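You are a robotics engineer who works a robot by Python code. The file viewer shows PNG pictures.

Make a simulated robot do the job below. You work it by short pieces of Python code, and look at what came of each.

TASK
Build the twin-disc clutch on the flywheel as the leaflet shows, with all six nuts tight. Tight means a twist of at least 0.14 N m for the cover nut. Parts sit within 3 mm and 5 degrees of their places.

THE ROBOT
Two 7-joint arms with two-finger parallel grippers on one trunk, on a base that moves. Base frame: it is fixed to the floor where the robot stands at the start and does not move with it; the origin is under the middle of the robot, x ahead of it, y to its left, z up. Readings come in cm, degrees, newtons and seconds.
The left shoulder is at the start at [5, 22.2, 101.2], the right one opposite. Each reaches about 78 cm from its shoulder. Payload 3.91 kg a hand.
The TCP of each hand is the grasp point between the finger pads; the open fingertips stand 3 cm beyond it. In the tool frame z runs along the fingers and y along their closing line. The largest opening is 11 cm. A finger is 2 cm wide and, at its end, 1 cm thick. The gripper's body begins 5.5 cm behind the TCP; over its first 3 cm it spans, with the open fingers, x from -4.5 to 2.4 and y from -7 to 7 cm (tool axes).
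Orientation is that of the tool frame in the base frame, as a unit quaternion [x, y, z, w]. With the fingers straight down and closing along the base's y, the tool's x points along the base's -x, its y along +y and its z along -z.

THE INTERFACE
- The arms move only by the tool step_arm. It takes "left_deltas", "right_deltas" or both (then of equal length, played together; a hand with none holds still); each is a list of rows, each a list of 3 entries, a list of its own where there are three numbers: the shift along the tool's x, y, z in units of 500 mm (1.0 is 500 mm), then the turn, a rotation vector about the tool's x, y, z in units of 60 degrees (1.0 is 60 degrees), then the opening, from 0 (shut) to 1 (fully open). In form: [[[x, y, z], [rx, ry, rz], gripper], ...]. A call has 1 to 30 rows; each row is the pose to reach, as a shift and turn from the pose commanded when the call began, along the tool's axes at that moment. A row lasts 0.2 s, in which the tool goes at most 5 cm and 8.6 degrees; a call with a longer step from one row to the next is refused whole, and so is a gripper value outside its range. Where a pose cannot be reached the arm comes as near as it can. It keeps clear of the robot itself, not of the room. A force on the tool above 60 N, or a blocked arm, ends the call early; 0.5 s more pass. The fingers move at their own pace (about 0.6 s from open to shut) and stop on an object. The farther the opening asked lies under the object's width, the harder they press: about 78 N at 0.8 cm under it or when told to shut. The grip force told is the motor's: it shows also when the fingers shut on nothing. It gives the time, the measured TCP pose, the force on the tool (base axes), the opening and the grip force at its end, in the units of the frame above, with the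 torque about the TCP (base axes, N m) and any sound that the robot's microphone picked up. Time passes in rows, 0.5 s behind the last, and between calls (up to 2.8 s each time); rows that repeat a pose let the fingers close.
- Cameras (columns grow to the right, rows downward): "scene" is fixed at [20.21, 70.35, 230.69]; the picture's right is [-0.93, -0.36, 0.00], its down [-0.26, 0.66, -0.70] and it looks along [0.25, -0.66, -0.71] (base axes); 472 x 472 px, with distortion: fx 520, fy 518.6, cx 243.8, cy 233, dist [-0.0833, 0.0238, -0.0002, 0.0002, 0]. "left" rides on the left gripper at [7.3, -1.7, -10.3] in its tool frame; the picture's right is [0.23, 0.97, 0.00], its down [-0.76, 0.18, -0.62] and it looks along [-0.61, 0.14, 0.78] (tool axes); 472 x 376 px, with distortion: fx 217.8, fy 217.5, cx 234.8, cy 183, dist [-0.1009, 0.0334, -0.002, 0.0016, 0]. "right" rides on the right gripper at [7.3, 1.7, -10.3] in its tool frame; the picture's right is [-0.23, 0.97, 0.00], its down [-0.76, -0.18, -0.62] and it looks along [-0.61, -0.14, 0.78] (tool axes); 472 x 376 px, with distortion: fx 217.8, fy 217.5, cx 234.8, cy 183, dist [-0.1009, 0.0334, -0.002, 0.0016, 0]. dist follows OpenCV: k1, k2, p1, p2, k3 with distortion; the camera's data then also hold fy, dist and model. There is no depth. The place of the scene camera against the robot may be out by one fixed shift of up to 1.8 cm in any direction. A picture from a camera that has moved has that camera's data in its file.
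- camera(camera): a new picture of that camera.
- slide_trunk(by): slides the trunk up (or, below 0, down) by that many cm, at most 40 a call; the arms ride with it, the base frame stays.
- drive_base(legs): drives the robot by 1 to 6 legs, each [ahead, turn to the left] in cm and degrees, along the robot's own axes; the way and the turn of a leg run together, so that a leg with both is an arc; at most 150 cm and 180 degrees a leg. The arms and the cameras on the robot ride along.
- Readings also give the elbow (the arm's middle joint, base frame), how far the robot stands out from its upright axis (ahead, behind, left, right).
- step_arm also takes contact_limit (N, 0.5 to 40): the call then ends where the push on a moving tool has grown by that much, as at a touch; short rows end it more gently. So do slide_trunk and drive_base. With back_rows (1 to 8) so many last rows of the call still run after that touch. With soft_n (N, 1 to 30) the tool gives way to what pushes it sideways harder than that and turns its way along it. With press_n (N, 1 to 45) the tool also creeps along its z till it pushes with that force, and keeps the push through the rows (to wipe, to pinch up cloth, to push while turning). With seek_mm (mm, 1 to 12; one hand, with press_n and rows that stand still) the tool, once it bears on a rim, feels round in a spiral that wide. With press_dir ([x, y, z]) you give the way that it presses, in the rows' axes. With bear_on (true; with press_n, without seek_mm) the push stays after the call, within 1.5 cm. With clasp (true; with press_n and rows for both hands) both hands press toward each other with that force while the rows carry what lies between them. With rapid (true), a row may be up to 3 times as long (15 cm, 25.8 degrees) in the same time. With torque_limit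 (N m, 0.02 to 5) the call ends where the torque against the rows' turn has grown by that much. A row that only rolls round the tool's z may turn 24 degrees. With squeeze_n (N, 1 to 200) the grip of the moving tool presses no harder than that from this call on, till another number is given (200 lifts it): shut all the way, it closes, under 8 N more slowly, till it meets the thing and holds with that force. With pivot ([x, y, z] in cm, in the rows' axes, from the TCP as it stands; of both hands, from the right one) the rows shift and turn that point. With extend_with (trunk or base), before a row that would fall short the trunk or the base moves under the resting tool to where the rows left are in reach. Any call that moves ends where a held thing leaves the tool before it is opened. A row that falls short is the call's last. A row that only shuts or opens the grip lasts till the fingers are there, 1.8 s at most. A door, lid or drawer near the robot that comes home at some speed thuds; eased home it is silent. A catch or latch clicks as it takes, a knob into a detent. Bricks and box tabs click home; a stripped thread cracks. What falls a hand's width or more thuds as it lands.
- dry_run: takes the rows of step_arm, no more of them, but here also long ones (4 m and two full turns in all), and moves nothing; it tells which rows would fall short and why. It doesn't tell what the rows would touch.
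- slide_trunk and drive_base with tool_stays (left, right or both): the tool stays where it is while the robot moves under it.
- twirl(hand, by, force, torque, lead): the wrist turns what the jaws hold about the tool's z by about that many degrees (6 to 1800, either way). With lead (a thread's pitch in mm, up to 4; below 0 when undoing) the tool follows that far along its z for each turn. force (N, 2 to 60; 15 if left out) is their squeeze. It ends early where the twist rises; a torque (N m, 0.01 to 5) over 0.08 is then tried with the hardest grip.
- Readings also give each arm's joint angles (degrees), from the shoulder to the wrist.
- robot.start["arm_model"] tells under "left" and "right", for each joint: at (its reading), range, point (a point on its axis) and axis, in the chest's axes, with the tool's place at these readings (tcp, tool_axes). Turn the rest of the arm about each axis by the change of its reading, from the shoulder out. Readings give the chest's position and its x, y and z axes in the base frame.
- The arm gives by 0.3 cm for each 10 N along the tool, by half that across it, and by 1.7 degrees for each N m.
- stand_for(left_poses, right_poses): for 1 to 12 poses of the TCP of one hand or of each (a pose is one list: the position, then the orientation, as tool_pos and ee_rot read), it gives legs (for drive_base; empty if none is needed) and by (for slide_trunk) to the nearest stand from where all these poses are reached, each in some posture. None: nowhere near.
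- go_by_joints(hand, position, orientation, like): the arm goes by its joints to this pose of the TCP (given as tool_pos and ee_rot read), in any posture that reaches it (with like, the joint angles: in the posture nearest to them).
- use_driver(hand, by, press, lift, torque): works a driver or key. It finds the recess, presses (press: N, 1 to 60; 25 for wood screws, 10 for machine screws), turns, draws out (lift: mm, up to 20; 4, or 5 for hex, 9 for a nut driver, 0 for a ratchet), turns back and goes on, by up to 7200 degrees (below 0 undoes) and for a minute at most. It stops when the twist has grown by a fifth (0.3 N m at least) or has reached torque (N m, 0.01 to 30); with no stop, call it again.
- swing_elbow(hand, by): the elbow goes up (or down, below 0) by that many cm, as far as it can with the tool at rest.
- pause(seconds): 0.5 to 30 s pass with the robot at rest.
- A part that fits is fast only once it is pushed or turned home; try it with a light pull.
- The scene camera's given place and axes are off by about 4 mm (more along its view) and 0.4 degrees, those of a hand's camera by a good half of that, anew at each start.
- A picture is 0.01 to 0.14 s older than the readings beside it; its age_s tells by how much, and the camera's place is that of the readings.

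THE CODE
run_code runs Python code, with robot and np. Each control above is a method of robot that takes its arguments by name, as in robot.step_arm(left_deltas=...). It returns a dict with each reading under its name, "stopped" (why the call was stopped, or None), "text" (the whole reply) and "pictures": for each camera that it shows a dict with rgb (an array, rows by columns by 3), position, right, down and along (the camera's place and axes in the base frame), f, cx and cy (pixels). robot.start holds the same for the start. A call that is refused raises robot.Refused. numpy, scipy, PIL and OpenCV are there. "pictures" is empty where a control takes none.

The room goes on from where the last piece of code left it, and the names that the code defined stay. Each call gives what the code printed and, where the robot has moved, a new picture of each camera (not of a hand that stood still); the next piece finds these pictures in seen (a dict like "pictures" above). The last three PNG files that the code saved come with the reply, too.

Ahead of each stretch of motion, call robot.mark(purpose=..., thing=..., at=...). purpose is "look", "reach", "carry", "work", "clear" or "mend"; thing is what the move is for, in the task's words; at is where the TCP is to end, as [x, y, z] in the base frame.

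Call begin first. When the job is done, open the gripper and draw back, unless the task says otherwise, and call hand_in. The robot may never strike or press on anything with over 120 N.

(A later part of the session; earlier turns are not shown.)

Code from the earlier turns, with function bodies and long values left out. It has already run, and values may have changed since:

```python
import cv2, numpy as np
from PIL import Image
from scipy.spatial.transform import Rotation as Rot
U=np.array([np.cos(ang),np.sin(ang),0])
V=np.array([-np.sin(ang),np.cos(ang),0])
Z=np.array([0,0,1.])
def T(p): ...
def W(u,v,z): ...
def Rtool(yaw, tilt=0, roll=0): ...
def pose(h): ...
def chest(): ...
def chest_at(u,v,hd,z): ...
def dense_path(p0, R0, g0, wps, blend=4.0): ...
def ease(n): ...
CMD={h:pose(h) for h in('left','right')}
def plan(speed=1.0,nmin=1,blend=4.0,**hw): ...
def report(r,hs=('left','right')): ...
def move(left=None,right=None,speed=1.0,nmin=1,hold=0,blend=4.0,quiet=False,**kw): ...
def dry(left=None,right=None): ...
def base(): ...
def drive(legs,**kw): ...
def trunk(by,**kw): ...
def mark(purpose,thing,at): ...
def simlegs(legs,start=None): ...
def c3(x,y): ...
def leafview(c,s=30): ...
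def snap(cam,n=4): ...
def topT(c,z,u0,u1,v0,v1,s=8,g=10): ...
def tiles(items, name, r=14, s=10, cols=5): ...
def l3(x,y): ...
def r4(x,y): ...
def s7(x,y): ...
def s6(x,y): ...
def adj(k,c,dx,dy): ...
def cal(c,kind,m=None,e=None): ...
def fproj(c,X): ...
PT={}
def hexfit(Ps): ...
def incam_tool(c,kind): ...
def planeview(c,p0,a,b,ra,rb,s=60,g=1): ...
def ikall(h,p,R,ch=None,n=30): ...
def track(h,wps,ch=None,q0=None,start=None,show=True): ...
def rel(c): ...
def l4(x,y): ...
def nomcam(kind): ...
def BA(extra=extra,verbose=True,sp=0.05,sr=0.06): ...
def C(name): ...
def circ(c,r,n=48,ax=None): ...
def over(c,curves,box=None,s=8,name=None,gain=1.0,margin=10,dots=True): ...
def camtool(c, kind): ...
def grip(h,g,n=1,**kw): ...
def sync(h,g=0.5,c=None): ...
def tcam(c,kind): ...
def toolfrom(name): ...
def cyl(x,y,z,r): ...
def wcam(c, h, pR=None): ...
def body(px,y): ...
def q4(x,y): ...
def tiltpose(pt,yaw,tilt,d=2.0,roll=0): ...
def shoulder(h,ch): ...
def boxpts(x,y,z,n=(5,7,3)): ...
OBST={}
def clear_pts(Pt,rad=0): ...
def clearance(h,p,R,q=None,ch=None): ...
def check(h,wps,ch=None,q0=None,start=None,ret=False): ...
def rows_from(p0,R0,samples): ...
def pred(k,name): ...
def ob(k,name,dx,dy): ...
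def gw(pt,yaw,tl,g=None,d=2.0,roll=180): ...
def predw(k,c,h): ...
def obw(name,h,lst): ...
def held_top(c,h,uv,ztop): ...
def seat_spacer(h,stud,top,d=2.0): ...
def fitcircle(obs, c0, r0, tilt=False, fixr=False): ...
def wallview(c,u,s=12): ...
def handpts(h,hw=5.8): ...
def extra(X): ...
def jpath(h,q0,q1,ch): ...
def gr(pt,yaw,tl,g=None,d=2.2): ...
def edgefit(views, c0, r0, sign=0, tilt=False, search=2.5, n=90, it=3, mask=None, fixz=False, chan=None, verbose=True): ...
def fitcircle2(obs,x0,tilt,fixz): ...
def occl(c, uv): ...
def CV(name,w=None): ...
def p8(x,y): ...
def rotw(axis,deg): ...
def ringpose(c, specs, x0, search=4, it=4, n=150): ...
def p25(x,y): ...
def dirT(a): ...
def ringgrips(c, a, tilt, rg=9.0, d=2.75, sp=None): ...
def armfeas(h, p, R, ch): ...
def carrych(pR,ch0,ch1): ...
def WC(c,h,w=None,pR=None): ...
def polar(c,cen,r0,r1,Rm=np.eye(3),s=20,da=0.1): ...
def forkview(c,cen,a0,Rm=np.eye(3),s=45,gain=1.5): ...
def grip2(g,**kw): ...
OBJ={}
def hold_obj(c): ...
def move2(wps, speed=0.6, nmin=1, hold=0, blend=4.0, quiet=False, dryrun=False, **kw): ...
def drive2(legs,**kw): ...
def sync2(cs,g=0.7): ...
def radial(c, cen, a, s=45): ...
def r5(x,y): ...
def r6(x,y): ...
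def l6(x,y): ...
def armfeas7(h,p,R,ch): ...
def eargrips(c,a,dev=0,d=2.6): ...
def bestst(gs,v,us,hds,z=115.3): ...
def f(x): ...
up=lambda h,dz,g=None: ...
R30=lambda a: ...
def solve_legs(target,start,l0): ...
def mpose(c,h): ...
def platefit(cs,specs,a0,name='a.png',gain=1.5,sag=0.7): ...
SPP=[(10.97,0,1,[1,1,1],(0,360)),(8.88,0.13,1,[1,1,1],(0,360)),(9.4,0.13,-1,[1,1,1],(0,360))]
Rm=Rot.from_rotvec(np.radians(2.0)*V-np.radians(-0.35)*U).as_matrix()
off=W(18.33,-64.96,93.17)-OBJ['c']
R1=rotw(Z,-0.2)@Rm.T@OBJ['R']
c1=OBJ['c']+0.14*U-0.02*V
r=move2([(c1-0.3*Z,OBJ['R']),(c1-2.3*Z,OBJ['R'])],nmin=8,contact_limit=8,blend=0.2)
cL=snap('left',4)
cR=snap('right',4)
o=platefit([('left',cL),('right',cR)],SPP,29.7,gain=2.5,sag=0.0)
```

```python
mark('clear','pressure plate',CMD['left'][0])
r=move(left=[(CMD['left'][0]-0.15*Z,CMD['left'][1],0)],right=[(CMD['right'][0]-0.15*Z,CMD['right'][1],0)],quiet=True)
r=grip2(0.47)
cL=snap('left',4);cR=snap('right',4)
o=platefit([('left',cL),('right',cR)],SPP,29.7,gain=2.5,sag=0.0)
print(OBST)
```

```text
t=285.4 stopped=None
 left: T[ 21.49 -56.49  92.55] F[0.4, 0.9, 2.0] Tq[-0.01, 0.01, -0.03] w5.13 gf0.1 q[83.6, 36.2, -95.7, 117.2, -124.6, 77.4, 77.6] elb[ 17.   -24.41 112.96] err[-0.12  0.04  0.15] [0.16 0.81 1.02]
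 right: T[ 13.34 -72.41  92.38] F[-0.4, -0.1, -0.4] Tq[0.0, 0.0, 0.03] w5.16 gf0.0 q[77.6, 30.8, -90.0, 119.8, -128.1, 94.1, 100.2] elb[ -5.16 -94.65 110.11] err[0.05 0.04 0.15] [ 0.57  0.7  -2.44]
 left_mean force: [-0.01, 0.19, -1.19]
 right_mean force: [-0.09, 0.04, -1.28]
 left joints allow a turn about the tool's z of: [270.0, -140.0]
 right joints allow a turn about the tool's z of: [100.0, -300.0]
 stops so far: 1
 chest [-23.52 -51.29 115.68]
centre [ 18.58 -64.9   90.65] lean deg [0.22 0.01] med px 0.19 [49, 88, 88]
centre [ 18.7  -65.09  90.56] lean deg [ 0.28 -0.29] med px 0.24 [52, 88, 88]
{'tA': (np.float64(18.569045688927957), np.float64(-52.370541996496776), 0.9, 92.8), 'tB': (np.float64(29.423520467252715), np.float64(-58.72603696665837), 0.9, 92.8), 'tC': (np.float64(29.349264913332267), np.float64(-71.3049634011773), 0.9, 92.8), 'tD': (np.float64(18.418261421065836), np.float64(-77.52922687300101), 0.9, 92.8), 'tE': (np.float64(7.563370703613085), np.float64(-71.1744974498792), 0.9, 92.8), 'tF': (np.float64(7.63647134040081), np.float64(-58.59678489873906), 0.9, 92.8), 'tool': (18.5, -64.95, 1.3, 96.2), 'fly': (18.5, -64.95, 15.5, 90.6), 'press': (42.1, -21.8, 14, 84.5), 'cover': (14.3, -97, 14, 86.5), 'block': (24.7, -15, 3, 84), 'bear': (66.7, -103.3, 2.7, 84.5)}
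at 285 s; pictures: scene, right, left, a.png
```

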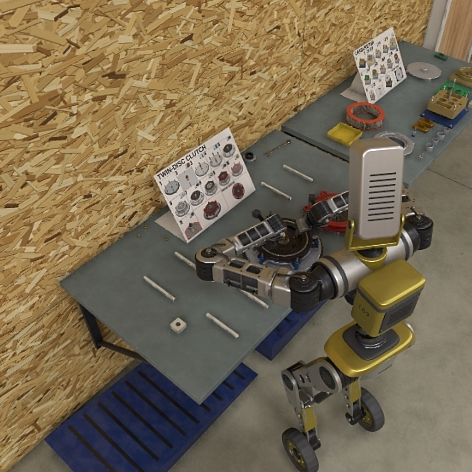

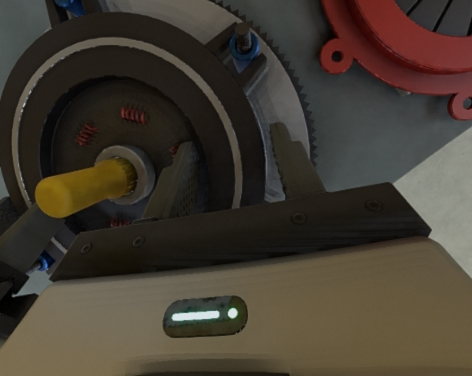

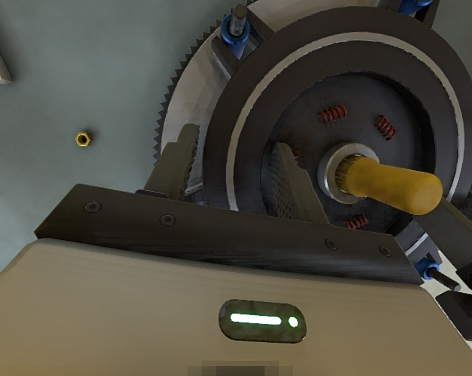

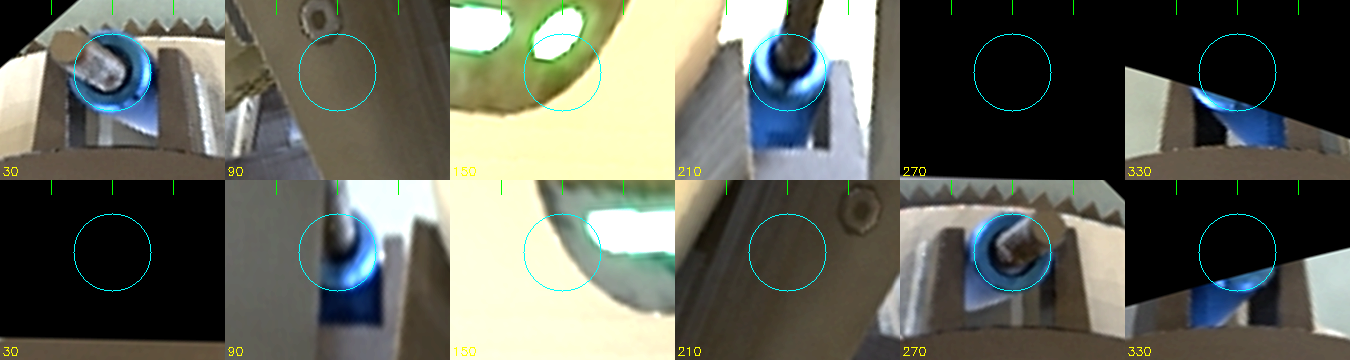

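```python
sync('left',1.0,cL);sync('right',1.0,cR)
OBST.pop('press',None);OBST['fly']=(18.5,-64.95,15.5,90.9)
b0=base();zc=T(chest()[0])[2];print(b0,zc)
cc_=W(14.33,-96.94,83.1)
bore=W(18.49,-64.95,0)
def covposes(c,a): return eargrips(c,a,0,2.8)
best=[]
for u in np.arange(-30,-19.5,2):
  for v in np.arange(-62,-45,2):
    for hd in np.arange(-70,-35,3):
        ch=chest_at(u,v,hd,zc);m=99
        for dz in(0,16):
            G=covposes(cc_+dz*Z,29.6)
            for h in G: m=min(m,armfeas7(h,*G[h],ch))
        best.append((m,u,v,hd))
best.sort(reverse=True);print(np.array(best[:10]))
for rot in(0,):
  best=[]
  for u in np.arange(-32,-19.5,2):
    for v in np.arange(-62,-45,2):
      for hd in np.arange(-40,10,3):
        ch=chest_at(u,v,hd,zc);m=99
        for z in(90.7,99):
            G=covposes(bore+z*Z,29.7+rot)
            for h in G: m=min(m,armfeas7(h,*G[h],ch))
        best.append((m,u,v,hd))
  best.sort(reverse=True);print(np.array(best[:10]))
for hd in np.arange(-64,-40,3):
    ch=chest_at(*b0[0],hd,zc);print('pick',hd,[round(armfeas7(h,*covposes(cc_+dz*Z,29.6)[h],ch)) for h in('left','right') for dz in(0,16)])
for hd in np.arange(-34,0,3):
    ch=chest_at(*b0[0],hd,zc);print('place',hd,[round(armfeas7(h,*covposes(bore+z*Z,29.7)[h],ch)) for h in('left','right') for z in(90.7,99)],[round(armfeas7(h,*covposes(bore+z*Z,89.7)[h],ch)) for h in('left','right') for z in(90.7,99)])
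```

```text
(array([-23.58, -51.47]), np.float64(-18.208370022011614)) 115.68
[[ 33.31 -20.   -52.   -55.  ]
 [ 32.13 -22.   -54.   -55.  ]
 [ 31.42 -20.   -54.   -58.  ]
 [ 31.18 -20.   -54.   -55.  ]
 [ 30.09 -20.   -52.   -58.  ]
 [ 29.47 -22.   -54.   -52.  ]
 [ 29.38 -20.   -56.   -58.  ]
 [ 28.96 -20.   -54.   -52.  ]
 [ 28.62 -22.   -56.   -55.  ]
 [ 28.17 -24.   -56.   -55.  ]]
[[ 34.36 -28.   -62.   -10.  ]
 [ 33.72 -24.   -62.   -19.  ]
 [ 33.69 -26.   -62.   -16.  ]
 [ 33.29 -26.   -62.   -13.  ]
 [ 32.35 -24.   -60.   -19.  ]
 [ 32.33 -28.   -62.   -13.  ]
 [ 32.32 -28.   -62.    -7.  ]
 [ 32.26 -28.   -60.   -10.  ]
 [ 31.84 -22.   -60.   -25.  ]
 [ 31.61 -26.   -60.   -16.  ]]
pick -64 [46, 54, -11, -3]
pick -61 [35, 43, -5, 3]
pick -58 [23, 31, 6, 14]
pick -55 [12, 20, 18, 26]
pick -52 [0, 8, 30, 34]
pick -49 [-5, -4, 37, 35]
pick -46 [-17, -10, 34, 32]
pick -43 [-29, -22, 32, 30]
place -34 [52, 52, 12, 12] [-7, -7, 25, 25]
place -31 [55, 56, 14, 14] [-8, -8, 30, 30]
place -28 [58, 57, 16, 16] [-7, -7, 35, 35]
place -25 [53, 52, 18, 18] [-6, -6, 40, 39]
place -22 [48, 47, 20, 20] [-5, -4, 44, 44]
place -19 [43, 42, 22, 22] [-3, -3, 46, 46]
place -16 [37, 37, 24, 23] [-1, -1, 44, 44]
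place -13 [32, 32, 22, 22] [0, 1, 43, 43]
place -10 [27, 27, 19, 20] [2, 2, 41, 41]
place -7 [22, 21, 16, 17] [4, 4, 40, 40]
place -4 [16, 15, 14, 14] [6, 6, 39, 39]
place -1 [10, 9, 11, 12] [8, 8, 37, 37]
at 285 s; pictures: none, as the robot has not moved
```

```python
leg=[2.6,-37]
e=simlegs([leg],b0)[-1];ch0=chest();ch1=chest_at(*e,zc);print(e)
Gc=covposes(cc_+16*Z,29.6)
rd={h:carrych(Gc[h],ch1,ch0) for h in Gc}
for h in rd: print(h,T(rd[h][0]))
wl=[(CMD['left'][0]+8*Z,CMD['left'][1],None),(*rd['left'],0.42)]
wr=[(CMD['right'][0]+8*Z,CMD['right'][1],None),(*rd['right'],0.42)]
d=dry(left=wl,right=wr)
ql=check('left',wl);qr=check('right',wr)
G0=covposes(cc_,29.6)
check('left',[(*G0['left'],None)],ch1,ql,Gc['left']);check('right',[(*G0['right'],None)],ch1,qr,Gc['right'])
```

```text
[-21.53 -53.   -55.21]
left [ 36.63 -52.91 101.91]
right [ 26.58 -76.34 101.91]
16 rows; every row is in reach
 end q [ 92.  23. -81.  58. -94.  99. 120.] elb [ 18. -31. 117.] err 0.00 margin 16 {'tool': 5.3, 'tA': 5.6, 'tF': 7.1, 'fly': 7.4}
 end q [  85.   13.  -69.   61. -104.  105.  141.] elb [  1. -88. 114.] err 0.00 margin 9 {'tool': 5.2, 'tE': 5.4, 'fly': 7.3, 'tF': 7.7}
 end q [  77.   21.  -86.   54. -100.   82.  118.] elb [ 23. -62. 109.] err 0.00 margin 19 {'cover': 4.9, 'fly': 4.9, 'tool': 6.9, 'tD': 7.7}
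 end q [  71.   12.  -75.   57. -111.   88.  138.] elb [-24. -95. 106.] err 0.00 margin 13 {'cover': 4.9, 'table': 9.5, 'fly': 18.5, 'tD': 22.1}
at 285 s; pictures: scene
```

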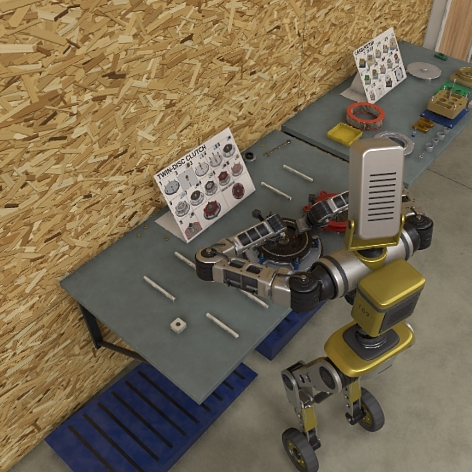

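```python
mark('reach','cover',G0['left'][0])
r=move(left=wl,right=wr)
if not r['stopped']:
    r=drive([leg])
```

```text
t=289.1 stopped=None
 left: T[ 36.56 -53.07 101.61] F[-0.6, -0.2, -0.6] Tq[-0.01, 0.0, -0.02] w4.76 gf0.1 q[90.9, 22.6, -80.9, 57.9, -94.0, 98.2, 120.0] elb[ 18.04 -31.44 116.65] err[-0.12 -0.13 -0.3 ] [-0.3   0.12  0.06]
 right: T[ 26.68 -76.08 101.79] F[0.3, -0.6, -0.3] Tq[0.0, -0.05, 0.05] w4.68 gf0.1 q[88.8, 13.6, -76.6, 61.1, -97.7, 100.7, 141.5] elb[  0.8  -87.89 115.57] err[ 0.18  0.22 -0.12] [-0.21 -0.34  0.21]
 left joints allow a turn about the tool's z of: [290.0, -50.0]
 right joints allow a turn about the tool's z of: [30.0, -310.0]
 stops so far: 1
 chest [-23.51 -51.29 115.68]
t=291.4 stopped=None
 left: T[ 25.54 -90.19 101.68] F[0.2, -0.1, -0.1] Tq[-0.02, 0.0, -0.03] w4.76 gf0.1 q[91.0, 22.5, -81.1, 58.0, -94.1, 98.4, 119.8] elb[ 23.9  -61.75 116.31] err[0. 0. 0.] [0. 0. 0.]
 right: T[   3.84 -102.73  101.86] F[1.0, -1.3, -0.6] Tq[0.0, 0.0, 0.0] w4.68 gf0.0 q[88.8, 13.9, -76.5, 61.6, -97.7, 100.6, 141.7] elb[-24.21 -96.72 115.54] err[0. 0. 0.] [0. 0. 0.]
 stops so far: 1
 chest [-21.55 -52.8  115.71]
base (array([-21.36, -52.92]), np.float64(-54.808370022011616))
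at 291 s; pictures: scene, right, left
```

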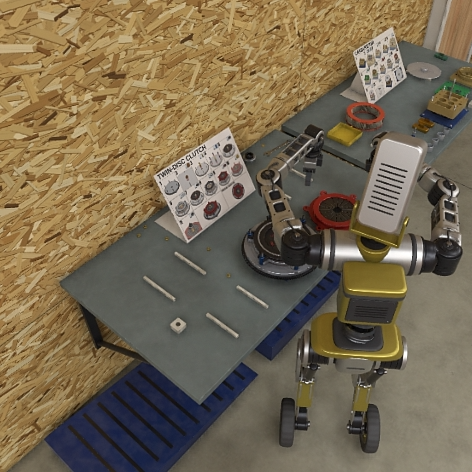

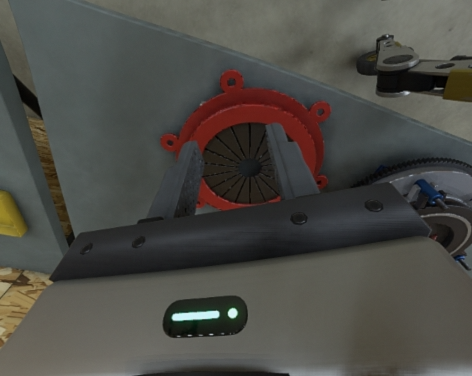

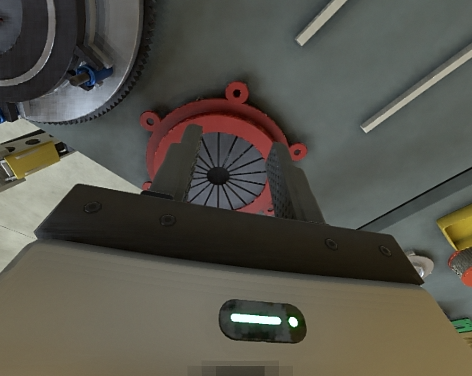

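```python
cL=snap('left',3);cR=snap('right',3)
sync('left',0.7,cL);sync('right',0.7,cR)
def ring(c,r,n=25,Rm=np.eye(3)): 
    t=np.linspace(0,2*np.pi,n);return c+r*(np.outer(np.cos(t),U)+np.outer(np.sin(t),V))@Rm.T
ims=[]
for h,c in(('left',cL),('right',cR)):
    cc=WC(c,h)
    cur=[ring(PT['e%d'%k],r_) for k in range(1,7) for r_ in(0.47,1.5)]
    ims.append(over(cc,cur,(130,60,340,200),5,None,1.6))
Image.fromarray(np.vstack(ims)).save('a.png')
print({k:T(PT[k]) for k in PT if k[0]=='e'})
```

```text
{'e1': array([ 14.41, -84.28,  83.58]), 'e2': array([ 25.3 , -90.68,  83.47]), 'e3': array([  25.25, -103.32,   83.54]), 'e4': array([  14.21, -109.56,   83.54]), 'e5': array([   3.3 , -103.18,   83.5 ]), 'e6': array([  3.46, -90.55,  83.54])}
at 291 s; pictures: a.png
```

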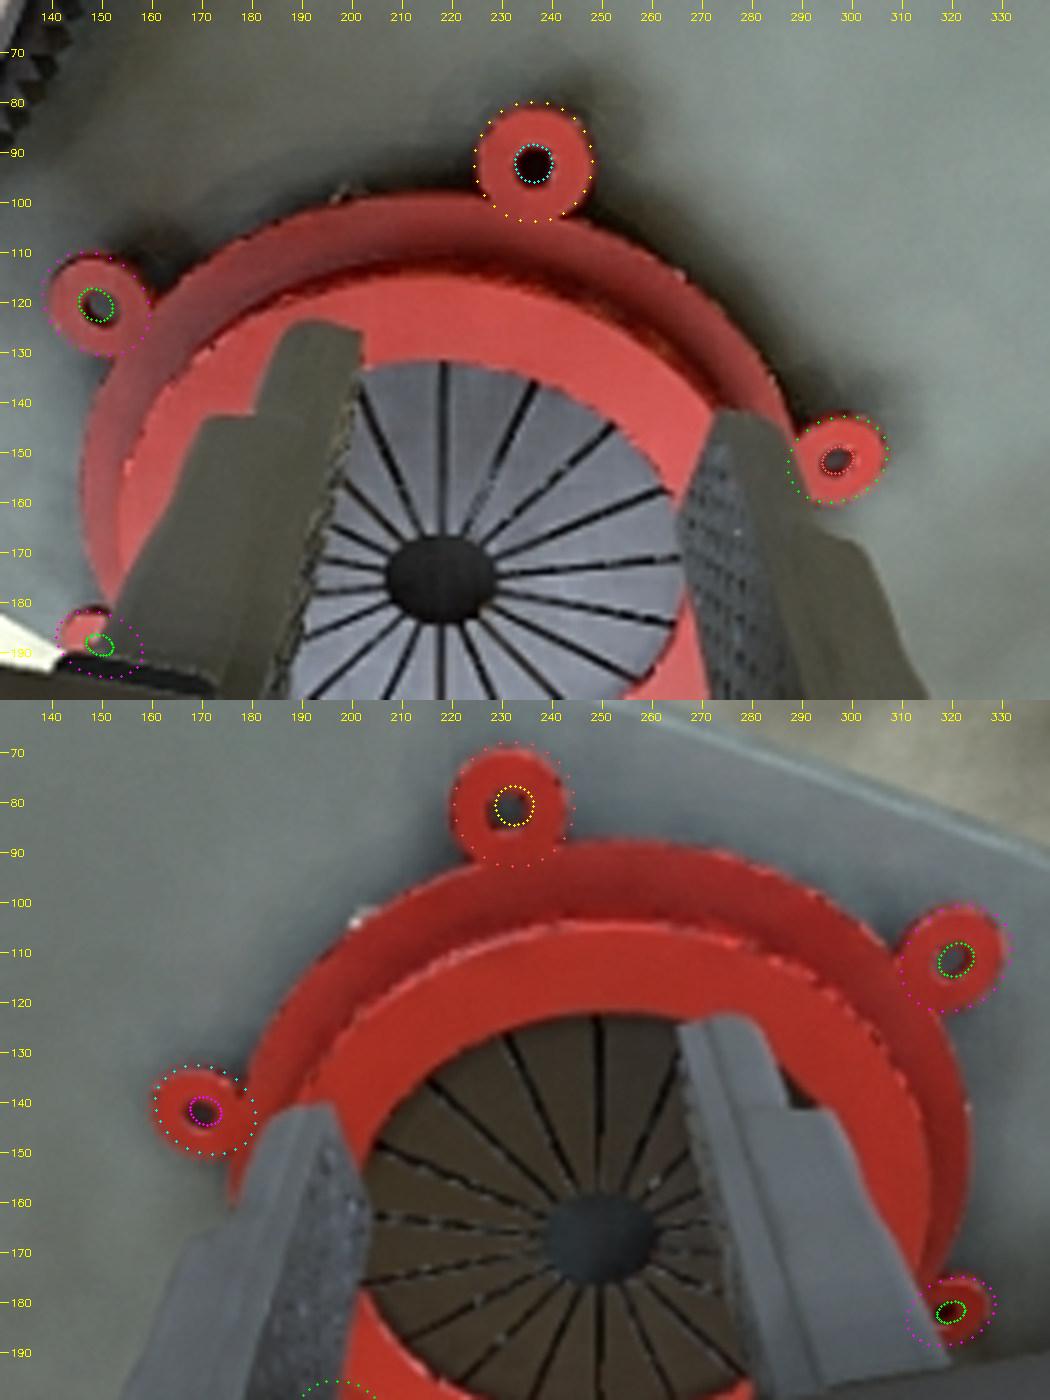

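```python
def covposes(c,a,rg=12.85,d=2.8): return {'left':(c+rg*dirT(a)+d*Z,Rtool(a,0,180)),'right':(c-rg*dirT(a)+d*Z,Rtool(a+180,0,180))}
cc_=W(14.31,-96.93,83.1)
G0=covposes(cc_,29.6)
r=move(left=[(G0['left'][0]+2.5*Z,G0['left'][1],0.4)],right=[(G0['right'][0]+2.5*Z,G0['right'][1],0.4)])
cL=snap('left',4);cR=snap('right',4)
sync('left',0.4,cL);sync('right',0.4,cR)
ims=[];EAR={}
for h,c,k in(('left',cL,'e2'),('right',cR,'e5')):
    cc=WC(c,h);a=29.6 if h=='left' else 209.6
    x=edgefit([(cc,(a-110,a+110))],T(PT[k]),1.5,sign=-1,chan=[1,-1,0],fixz=True,search=3)
    x2=edgefit([(cc,None)],T(PT[k]),0.5,sign=1,chan=[1,-1,0],fixz=True,search=3)
    EAR[h]=x
    ims.append(over(cc,[ring(W(*x[:3]),x[3]),ring(W(*x2[:3]),x2[3])],(160,70,320,200),6,None,1.6))
Image.fromarray(np.hstack(ims)).save('a.png')
```

```text
t=293.3 stopped=None
 left: T[ 25.55 -90.52  88.49] F[-0.3, 0.1, 0.6] Tq[-0.02, 0.03, 0.01] w4.44 gf0.0 q[78.7, 20.8, -84.8, 54.5, -99.3, 84.8, 118.2] elb[ 22.85 -61.9  110.1 ] err[0.08 0.04 0.09] [ 0.01 -0.11  0.11]
 right: T[   3.04 -103.22   88.34] F[-0.2, -0.1, -0.1] Tq[-0.01, 0.0, 0.0] w4.5 gf0.1 q[76.4, 14.4, -81.7, 59.4, -103.7, 87.6, 139.7] elb[-24.61 -96.21 109.19] err[-0.07  0.09 -0.06] [0.1  0.13 0.23]
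 left joints allow a turn about the tool's z of: [290.0, -50.0]
 right joints allow a turn about the tool's z of: [30.0, -310.0]
 stops so far: 1
 chest [-21.57 -52.81 115.71]
c [ 25.32 -90.68  83.47] r 1.51 lean [0. 0.] med 0.027 [90]
c [ 25.29 -90.69  83.47] r 0.42 lean [-0. -0.] med 0.031 [90]
c [   3.45 -103.28   83.5 ] r 1.49 lean [-0.  0.] med 0.030 [90]
c [   3.48 -103.27   83.5 ] r 0.43 lean [0. 0.] med 0.036 [90]
at 293 s; pictures: scene, right, left, a.png
```

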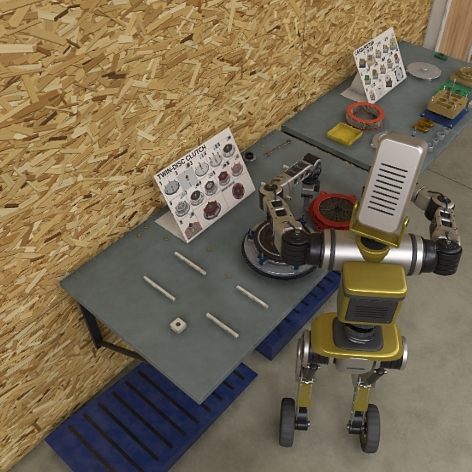

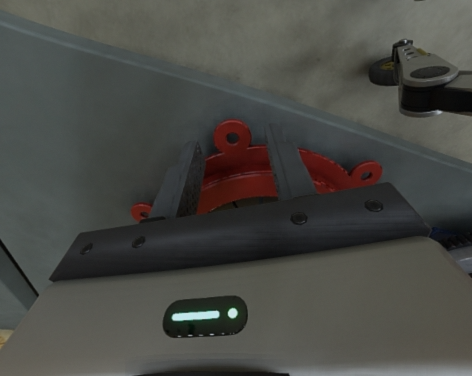

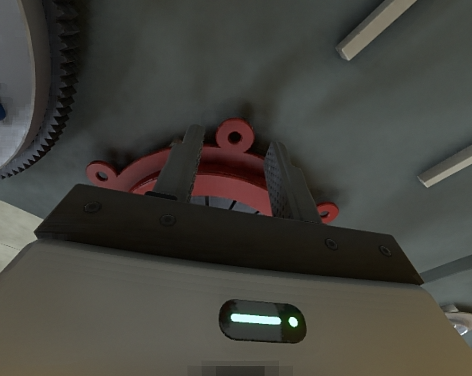

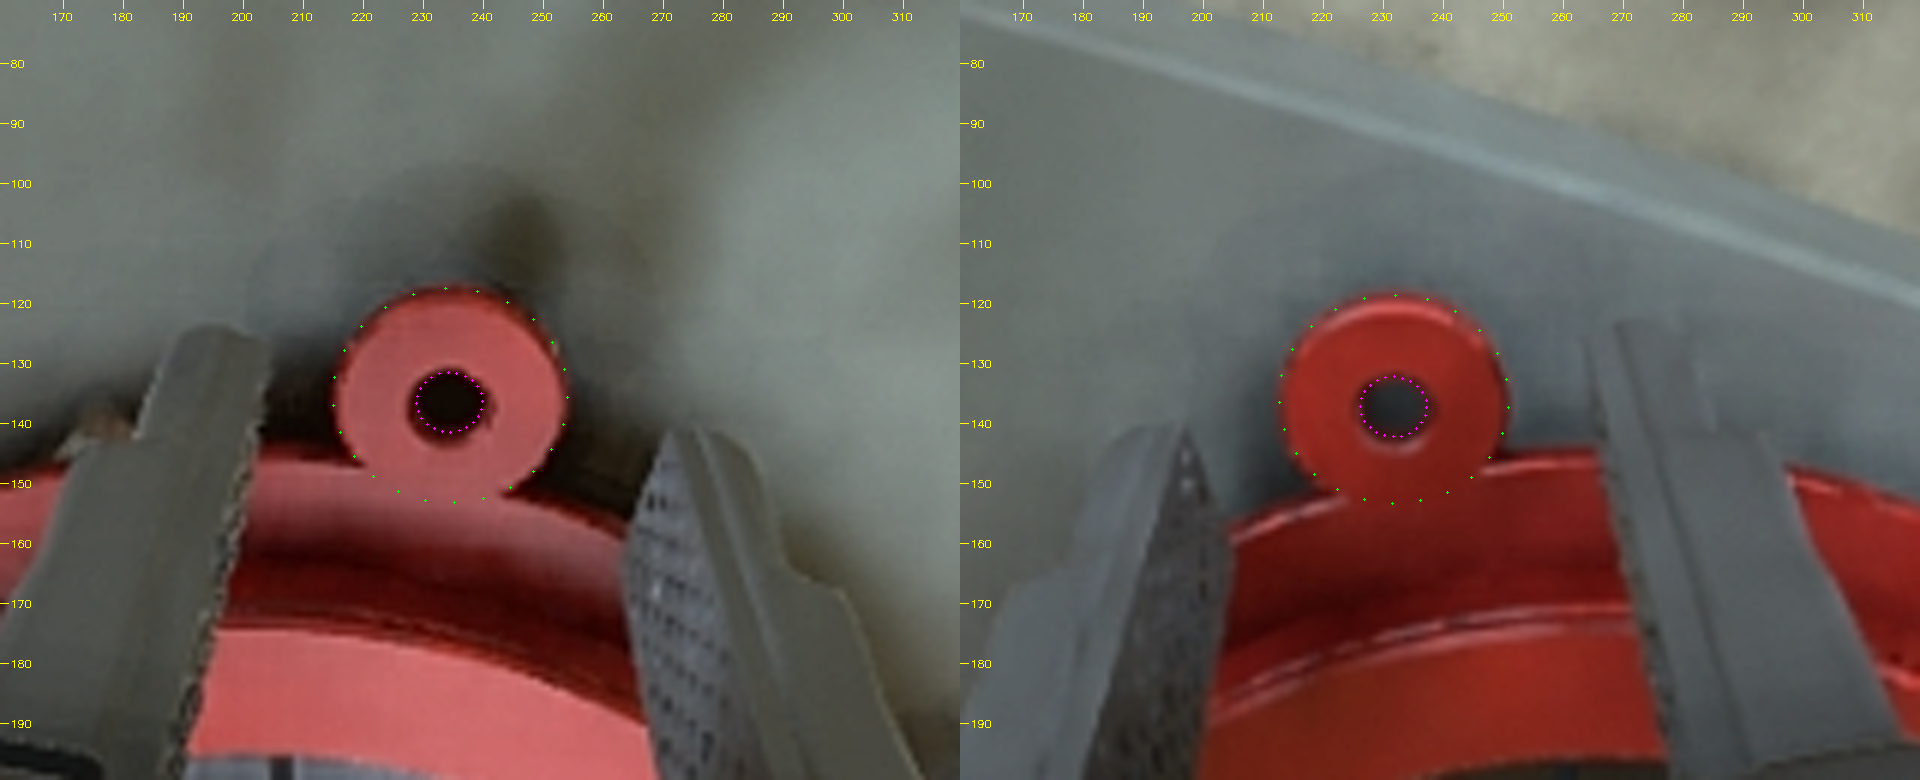

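```python
cc_=W(14.385,-96.98,83.05)
G0=covposes(cc_,29.95,12.82,2.8)
r=move(left=[(*G0['left'],0.4)],right=[(*G0['right'],0.4)],contact_limit=4,nmin=4)
if not r['stopped']:
    r=grip2(0,squeeze_n=200)
    hold_obj(W(14.385,-96.98,83.5))
    mark('carry','cover',W(18.49,-64.95,93.6)+12.82*dirT(29.7))
    r=move2([(OBJ['c']+3*Z,np.eye(3))],nmin=5)
```

```text
t=294.8 stopped=None
 left: T[ 25.51 -90.54  86.  ] F[0.1, 0.1, -0.5] Tq[0.0, -0.02, 0.0] w4.44 gf0.2 q[76.5, 19.7, -85.5, 52.2, -100.1, 82.2, 117.1] elb[ 22.28 -62.14 109.25] err[0.03 0.03 0.15] [ 0.01 -0.11 -0.35]
 right: T[   3.24 -103.45   85.92] F[-0.6, -0.5, 0.4] Tq[0.02, 0.0, 0.0] w4.5 gf0.0 q[74.4, 13.1, -82.5, 56.2, -104.7, 85.0, 138.1] elb[-24.41 -95.62 107.82] err[-0.05 -0.05  0.07] [ 0.1   0.13 -0.12]
 left joints allow a turn about the tool's z of: [290.0, -50.0]
 right joints allow a turn about the tool's z of: [30.0, -310.0]
 stops so far: 1
 chest [-21.56 -52.82 115.71]
t=295.4 stopped=None
 left: T[ 25.53 -90.53  86.  ] F[-1.2, -0.4, 0.2] Tq[-0.04, 0.01, 0.04] w2.73 gf78.0 q[76.5, 19.7, -85.5, 52.2, -100.1, 82.1, 117.6] elb[ 22.08 -62.14 109.4 ] err[0.05 0.03 0.15] [-0.11 -0.01  0.22]
 right: T[   3.25 -103.47   85.95] F[-0.5, 2.7, -0.3] Tq[0.06, 0.02, 0.01] w2.74 gf78.3 q[74.4, 13.0, -82.5, 56.1, -104.6, 85.0, 138.1] elb[-24.41 -95.62 107.82] err[-0.05 -0.07  0.1 ] [ 0.22  0.14 -0.01]
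 left_mean force: [-0.36, -0.56, 0.01]
 right_mean force: [0.09, 0.71, -0.05]
 left joints allow a turn about the tool's z of: [290.0, -50.0]
 right joints allow a turn about the tool's z of: [30.0, -310.0]
 stops so far: 1
 chest [-21.56 -52.81 115.71]
t=297.5 stopped=None
 left: T[ 25.65 -90.43  88.82] F[2.2, 0.8, -8.2] Tq[-0.1, 0.02, 0.01] w2.72 gf77.9 q[79.1, 21.4, -84.6, 55.6, -99.2, 85.3, 119.0] elb[ 23.06 -62.06 110.52] err[ 0.2   0.09 -0.03] [-0.23 -0.02  0.22]
 right: T[   3.27 -103.36   88.8 ] F[-3.2, -1.3, -9.2] Tq[0.13, 0.03, 0.03] w2.76 gf77.9 q[77.0, 14.2, -81.5, 59.3, -103.5, 88.3, 139.8] elb[-24.74 -96.06 109.43] err[-0.    0.02 -0.05] [ 0.21  0.25 -0.12]
 left joints allow a turn about the tool's z of: [290.0, -50.0]
 right joints allow a turn about the tool's z of: [30.0, -310.0]
 stops so far: 1
 chest [-21.32 -52.93 115.79]
at 297 s; pictures: scene, right, left
```

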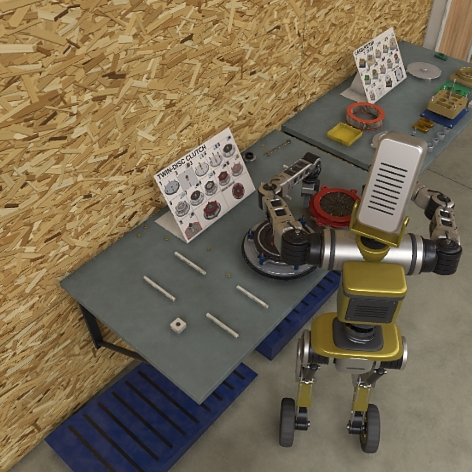

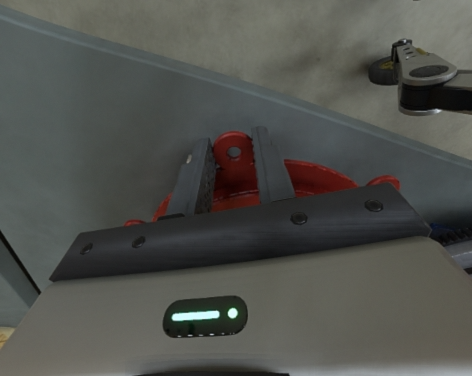

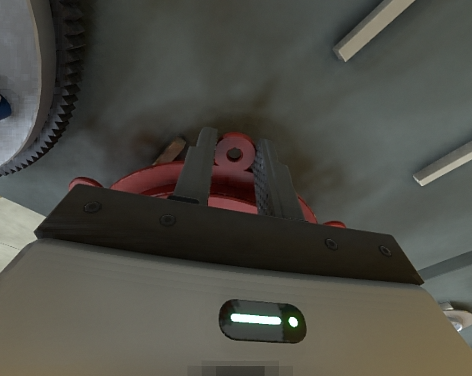

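```python
cL=snap('left',4);cR=snap('right',4)
ims=[];EH={}
for h,c,s in(('left',cL,1),('right',cR,-1)):
    cc=WC(c,h);a=29.95 if h=='left' else 209.95
    e0=T(OBJ['c']+s*12.62*dirT(29.95))
    x=edgefit([(cc,(a-50,a+50))],e0,1.5,sign=-1,chan=[1,-1,0],fixz=True,search=3)
    x2=edgefit([(cc,None)],e0,0.45,sign=1,chan=[1,-1,0],fixz=True,search=3)
    print(h,e0,CMD[h][1].T@(W(*x2[:3])-CMD[h][0]))
    ims.append(over(cc,[ring(W(*e0),1.5),ring(W(*e0),0.5),ring(W(*x2[:3]),x2[3])],(195,115,275,195),10,None,2.0))
Image.fromarray(np.hstack(ims)).save('a.png')
leg=[-2.6,37];b0=base();e=simlegs([leg],b0)[-1];ch0=chest();ch1=chest_at(*e,T(ch0[0])[2]);print(e)
cB,RB=carrych((W(18.49,-64.95,98.8),R30(-0.25)),ch1,ch0);print(T(cB),np.degrees(Rot.from_matrix(RB).as_rotvec()))
move2([(W(14.385,-96.98,98.8),np.eye(3)),(cB,RB),(cB-8*Z,RB)],dryrun=True)
```

```text
c [ 25.33 -90.62  86.5 ] r 1.50 lean [ 0. -0.] med 0.021 [83]
c [ 25.26 -90.71  86.5 ] r 0.43 lean [0. 0.] med 0.043 [90]
left [ 25.32 -90.68  86.5 ] [-0.26 -0.01  2.35]
c [   3.34 -103.33   86.5 ] r 1.46 lean [-0. -0.] med 0.027 [86]
c [   3.39 -103.32   86.5 ] r 0.42 lean [0. 0.] med 0.036 [90]
right [   3.45 -103.28   86.5 ] [-0.13 -0.01  2.35]
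[-23.42 -51.4  -17.81]
[  3.97 -88.94  98.73] [  0.07   0.06 -37.25]
18 rows; right hand would fall short: row 13, 14, 15, 16, 17, 18 (row 13: joint 3, 7 at its end (1 is at the shoulder); short by 2.3 cm and 5.0 degrees; another posture of the arm reaches the last pose; with extend_with the robot looks for a place from which the rows are in reach)
at 297 s; pictures: scene, a.png
```

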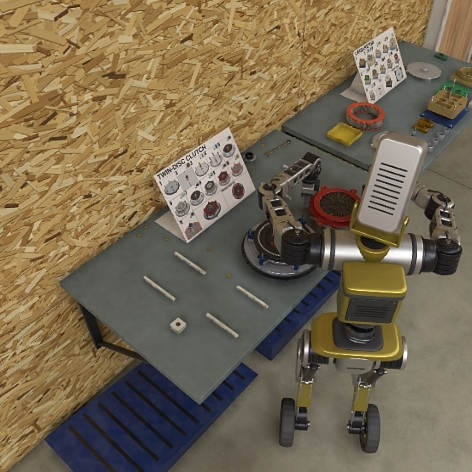

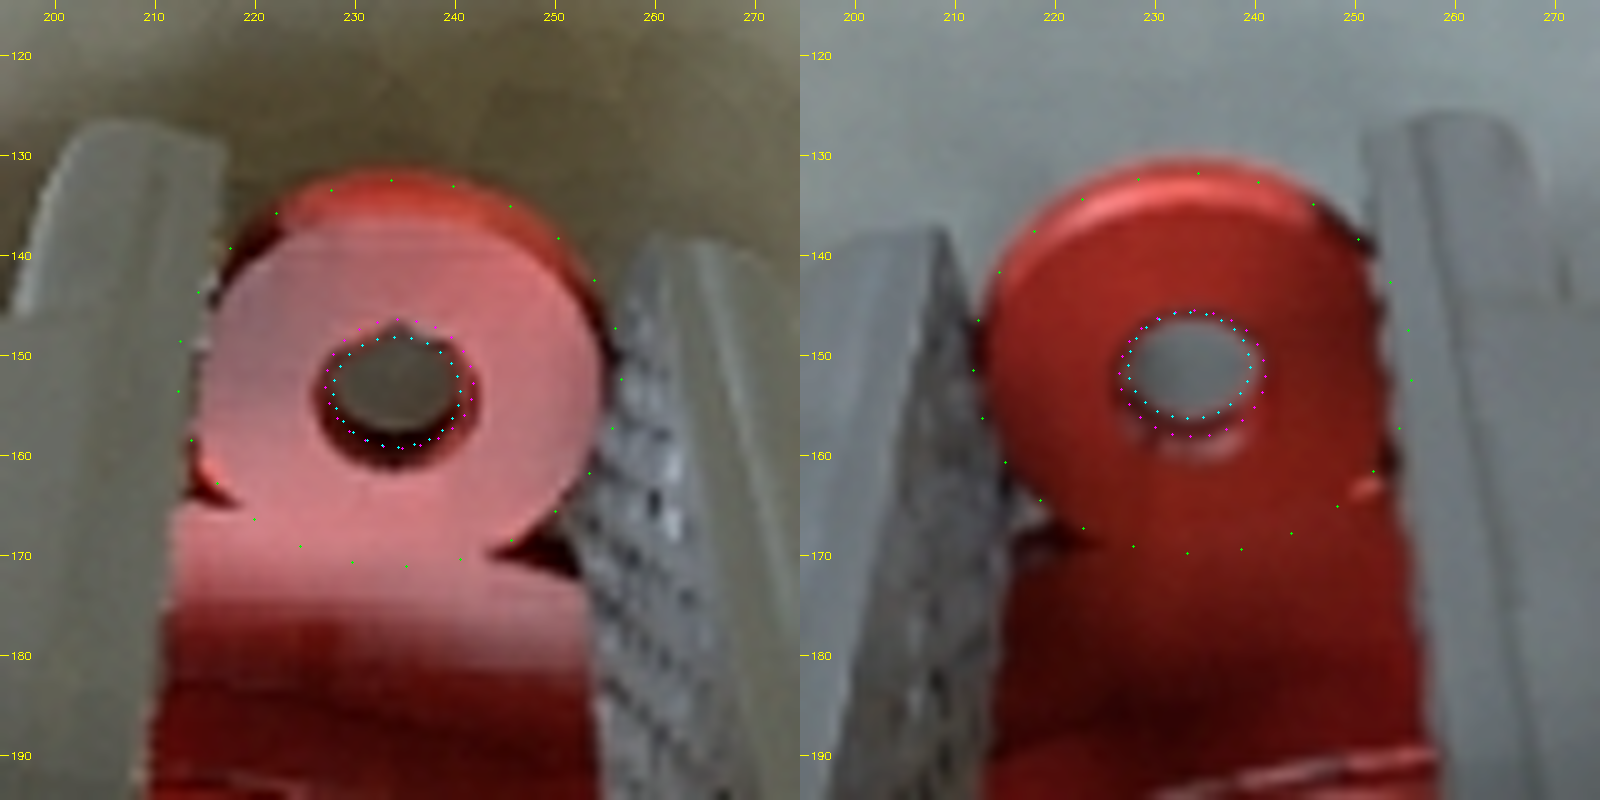

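```python
def feasw(h,p,R,ch,q7ref):
    m=armfeas(h,p,R,ch);cp,cR=ch;s=1 if h=='left' else -1
    w=cR.T@(p-19*R[:,2]-cp)-np.array([5,22.2*s,0]);w[1]*=s;D=min(np.linalg.norm(w),58.7)
    fa=np.degrees(np.arctan2(w[1],w[0]))-np.degrees(np.arccos(D/58.75));x=cR.T@R[:,0];yaw=np.degrees(np.arctan2(s*x[1],x[0]))
    j7=(yaw-fa-q7ref+180)%360-180+q7ref
    return min(m,172-abs(j7)),j7,D
print([feasw(h,*CMD[h],ch0,120) for h in CMD])
zc=T(ch0[0])[2]
for a in(29.7,89.7):
    best=[]
    for ah in np.arange(-26,8,2.):
        for t in np.arange(-10,80,3.):
            e=simlegs([[ah,t]],b0)[-1]
            if e[0]>-19.5: continue
            ch=chest_at(*e,zc);m=99;js=[]
            for z in(90.7,98.4):
                G=covposes(bore+z*Z,a,12.82)
                for h in G:
                    f=feasw(h,*G[h],ch,120);m=min(m,f[0]);js.append(f[1:])
            best.append((m,ah,t,*e,*js[0],*js[1]))
    best.sort(reverse=True);print(a);print(np.array(best[:8]).round(1))
```

```text
[(np.float64(39.586257522369834), np.float64(114.92971418220336), np.float64(53.64137424776302)), (np.float64(34.492923146491066), np.float64(136.13491683245581), np.float64(52.71693218791486))]
29.7
[[ 13.1 -20.   11.  -34.4 -37.8 -43.8  83.4  56.1 155.   55.4]
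 [ 11.9 -18.    8.  -32.7 -39.  -46.8  91.4  53.  157.6  54.6]
 [ 11.5 -18.   11.  -33.1 -39.3 -43.8  88.5  54.2 160.5  53.8]
 [ 10.3 -16.    5.  -31.1 -40.3 -49.8  97.   49.9 159.9  53.9]
 [  9.3 -16.    8.  -31.5 -40.5 -46.8  94.8  51.1 162.7  53. ]
 [  8.6 -18.   14.  -33.4 -39.6 -40.8  85.1  55.4 163.4  52.9]
 [  8.5 -14.    2.  -29.6 -41.6 -52.8 101.3  46.8 162.1  53.2]
 [  8.2 -20.    8.  -34.  -37.4 -46.8  87.1  54.9 151.5  56.3]]
89.7
[[ 22.7 -16.   44.  -34.5 -44.5 -10.8 149.3  52.5 103.7  53.3]
 [ 22.6 -18.   44.  -36.1 -43.4 -10.8 144.7  54.5  98.3  55.1]
 [ 22.4 -16.   47.  -34.6 -44.8  -7.8 146.1  53.6 106.1  52.3]
 [ 22.  -14.   50.  -33.1 -46.2  -4.8 147.4  52.8 112.5  49.4]
 [ 21.6 -14.   47.  -33.  -45.8  -7.8 150.4  51.7 110.6  50.4]
 [ 21.4 -12.   53.  -31.6 -47.4  -1.8 148.6  51.9 118.1  46.5]
 [ 20.8 -10.   56.  -29.9 -48.6   1.2 149.7  51.1 123.   43.6]
 [ 20.5 -12.   50.  -31.4 -47.1  -4.8 151.5  50.9 116.4  47.6]]
at 297 s; pictures: none, as the robot has not moved
```

```python
for leg in ([-12,53],[-11,55],[-14,50]):
    e=simlegs([leg],b0)[-1];ch1=chest_at(*e,T(ch0[0])[2]);print(e)
    cB,RB=carrych((W(18.49,-64.95,98.8),R30(59.75)),ch1,ch0);print(T(cB),np.degrees(Rot.from_matrix(RB).as_rotvec()))
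    move2([(W(14.385,-96.98,96),np.eye(3)),(cB,RB),(cB-8*Z,RB)],dryrun=True)
    for h in CMD:
        pR=(cB+RB@(CMD[h][0]-OBJ['c']),RB@CMD[h][1])
        check(h,[(*pR,None),(pR[0]-8*Z,pR[1],None)])
```

```text
[-31.55 -47.43  -1.81]
[  -5.22 -103.42   98.72] [0.09 0.03 6.75]
16 rows; every row is in reach
 end q [ 82.   2. -85.  63. -99.  91. 153.] elb [ 16. -69. 112.] err 0.00 margin 18 {'fly': 6.8, 'tD': 8.0, 'tool': 9.0, 'cover': 9.2}
 end q [ 77.  48. -78.  83. -99.  92. 122.] elb [-42. -99. 112.] err 0.00 margin 15 {'cover': 9.3, 'table': 13.9, 'fly': 21.2, 'tD': 24.8}
[-30.76 -48.06   0.19]
[  -6.93 -102.94   98.72] [0.09 0.04 4.75]
17 rows; every row is in reach
 end q [ 82.   1. -85.  64. -99.  91. 153.] elb [ 15. -69. 112.] err 0.00 margin 18 {'fly': 6.8, 'tD': 8.0, 'tool': 8.9, 'cover': 9.2}
 end q [ 77.  52. -77.  88. -98.  92. 125.] elb [-44. -98. 112.] err 0.00 margin 15 {'cover': 9.2, 'table': 13.8, 'fly': 21.0, 'tD': 24.7}
[-33.13 -46.17  -4.81]
[  -2.55 -104.51   98.72] [0.09 0.03 9.75]
16 rows; every row is in reach
 end q [ 83.   2. -85.  59. -99.  91. 151.] elb [ 16. -69. 112.] err 0.00 margin 18 {'fly': 7.0, 'tD': 8.2, 'tool': 9.0, 'cover': 9.4}
 end q [ 79.  41. -78.  73. -99.  92. 117.] elb [-38. -99. 112.] err 0.00 margin 16 {'cover': 9.4, 'table': 14.0, 'fly': 21.3, 'tD': 24.8}
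at 297 s; pictures: scene
```

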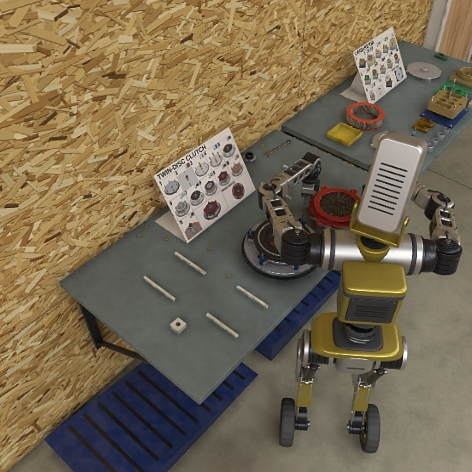

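```python
leg=[-12,53]
e=simlegs([leg],b0)[-1];ch1=chest_at(*e,T(ch0[0])[2])
cB,RB=carrych((W(18.49,-64.95,98.8),R30(59.75)),ch1,ch0)
mark('carry','cover',W(18.49,-64.95,93.6)+12.82*dirT(89.7))
r=move2([(W(14.0,-97.1,93),np.eye(3)),(cB,RB)],speed=0.6)
if not r['stopped']:
    r=drive2([leg])
print(T(OBJ['c']),np.degrees(Rot.from_matrix(OBJ['R']).as_rotvec()))
```

```text
t=300.3 stopped=None
 left: T[  5.18 -95.65 101.04] F[4.7, 1.8, -9.1] Tq[0.21, -0.07, 0.14] w2.72 gf77.8 q[90.3, 1.2, -81.0, 62.4, -93.9, 98.6, 152.8] elb[ 15.49 -69.29 116.07] err[ 0.15  0.07 -0.03] [ 0.44 -0.42  0.29]
 right: T[ -15.46 -111.06  101.25] F[-4.8, -1.2, -8.5] Tq[-0.13, -0.04, 0.09] w2.76 gf78.4 q[85.3, 47.4, -74.2, 82.7, -95.3, 101.9, 122.6] elb[-41.16 -99.24 114.5 ] err[0.04 0.   0.18] [-0.37  0.27  0.18]
 left joints allow a turn about the tool's z of: [320.0, -20.0]
 right joints allow a turn about the tool's z of: [50.0, -290.0]
 stops so far: 1
 chest [-21.37 -52.95 115.79]
t=303.1 stopped=None
 left: T[ 18.69 -51.79 101.11] F[2.6, 5.4, -8.8] Tq[0.01, 0.16, 0.03] w2.72 gf78.1 q[90.3, 1.3, -81.0, 62.6, -93.9, 98.5, 152.7] elb[  3.85 -27.16 115.99] err[0. 0. 0.] [0. 0. 0.]
 right: T[ 18.72 -77.47 101.19] F[-2.7, -4.6, -8.6] Tq[-0.01, -0.16, 0.08] w2.76 gf77.5 q[85.3, 47.4, -74.2, 82.7, -95.2, 101.9, 122.6] elb[ -6.33 -90.94 114.21] err[0. 0. 0.] [0. 0. 0.]
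 stops so far: 1
 chest [-31.44 -47.43 115.71]
base (array([-31.61, -47.18]), np.float64(-1.508370022011615))
left [0.03 0.03 0.11]
right [ 0.05 -0.02  0.2 ]
[ 18.67 -64.64  98.65] [ 0.08  0.05 60.04]
at 303 s; pictures: scene, right, left
```

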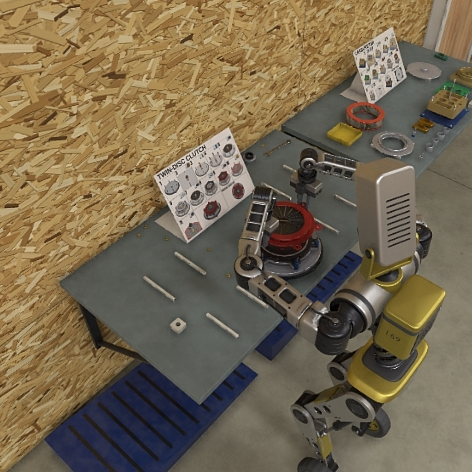

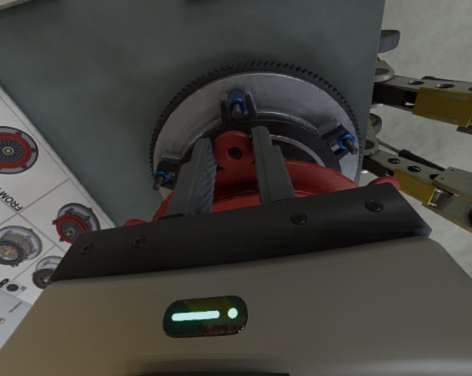

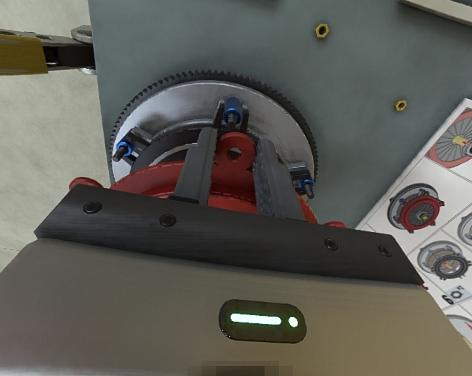

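```python
cL=snap('left',5);cR=snap('right',5)
def covview(cs,name='a.png',box=(195,85,275,175),s=10,gain=1.8):
    ims=[];out={}
    for h,c in cs:
        cc=WC(c,h);k='tA' if h=='left' else 'tD'
        p,R=CMD[h];e=p+R@np.array([-0.2,0,2.35])
        cur=[ring(PT[k],0.38),ring(PT[k]-2.02*Z,0.87),ring(e,0.5),ring(e,1.5)]
        ims.append(over(cc,cur,box,s,None,gain));out[h]=cc
    Image.fromarray(np.hstack(ims)).save(name);return out
cv_=covview([('left',cL),('right',cR)])
for h,ks,bx in(('left',('tF','tB'),[(100,130,150,175),(285,165,335,210)]),('right',('tC','tE'),[(140,155,190,200),(320,125,370,170)])):
    pass
ims=[]
for h,ks in(('left',('tF','tB')),('right',('tC','tE'))):
    for k in ks:
        q=fproj(cv_[h],PT[k][None]-1*Z)[0].round().astype(int)
        ims.append(over(cv_[h],[ring(PT[k],0.38),ring(PT[k]-2.02*Z,0.87)],(q[0]-20,q[1]-20,q[0]+20,q[1]+20),10,None,1.8))
Image.fromarray(np.hstack(ims)).save('b.png')
```

```text
at 303 s; pictures: a.png, b.png
```

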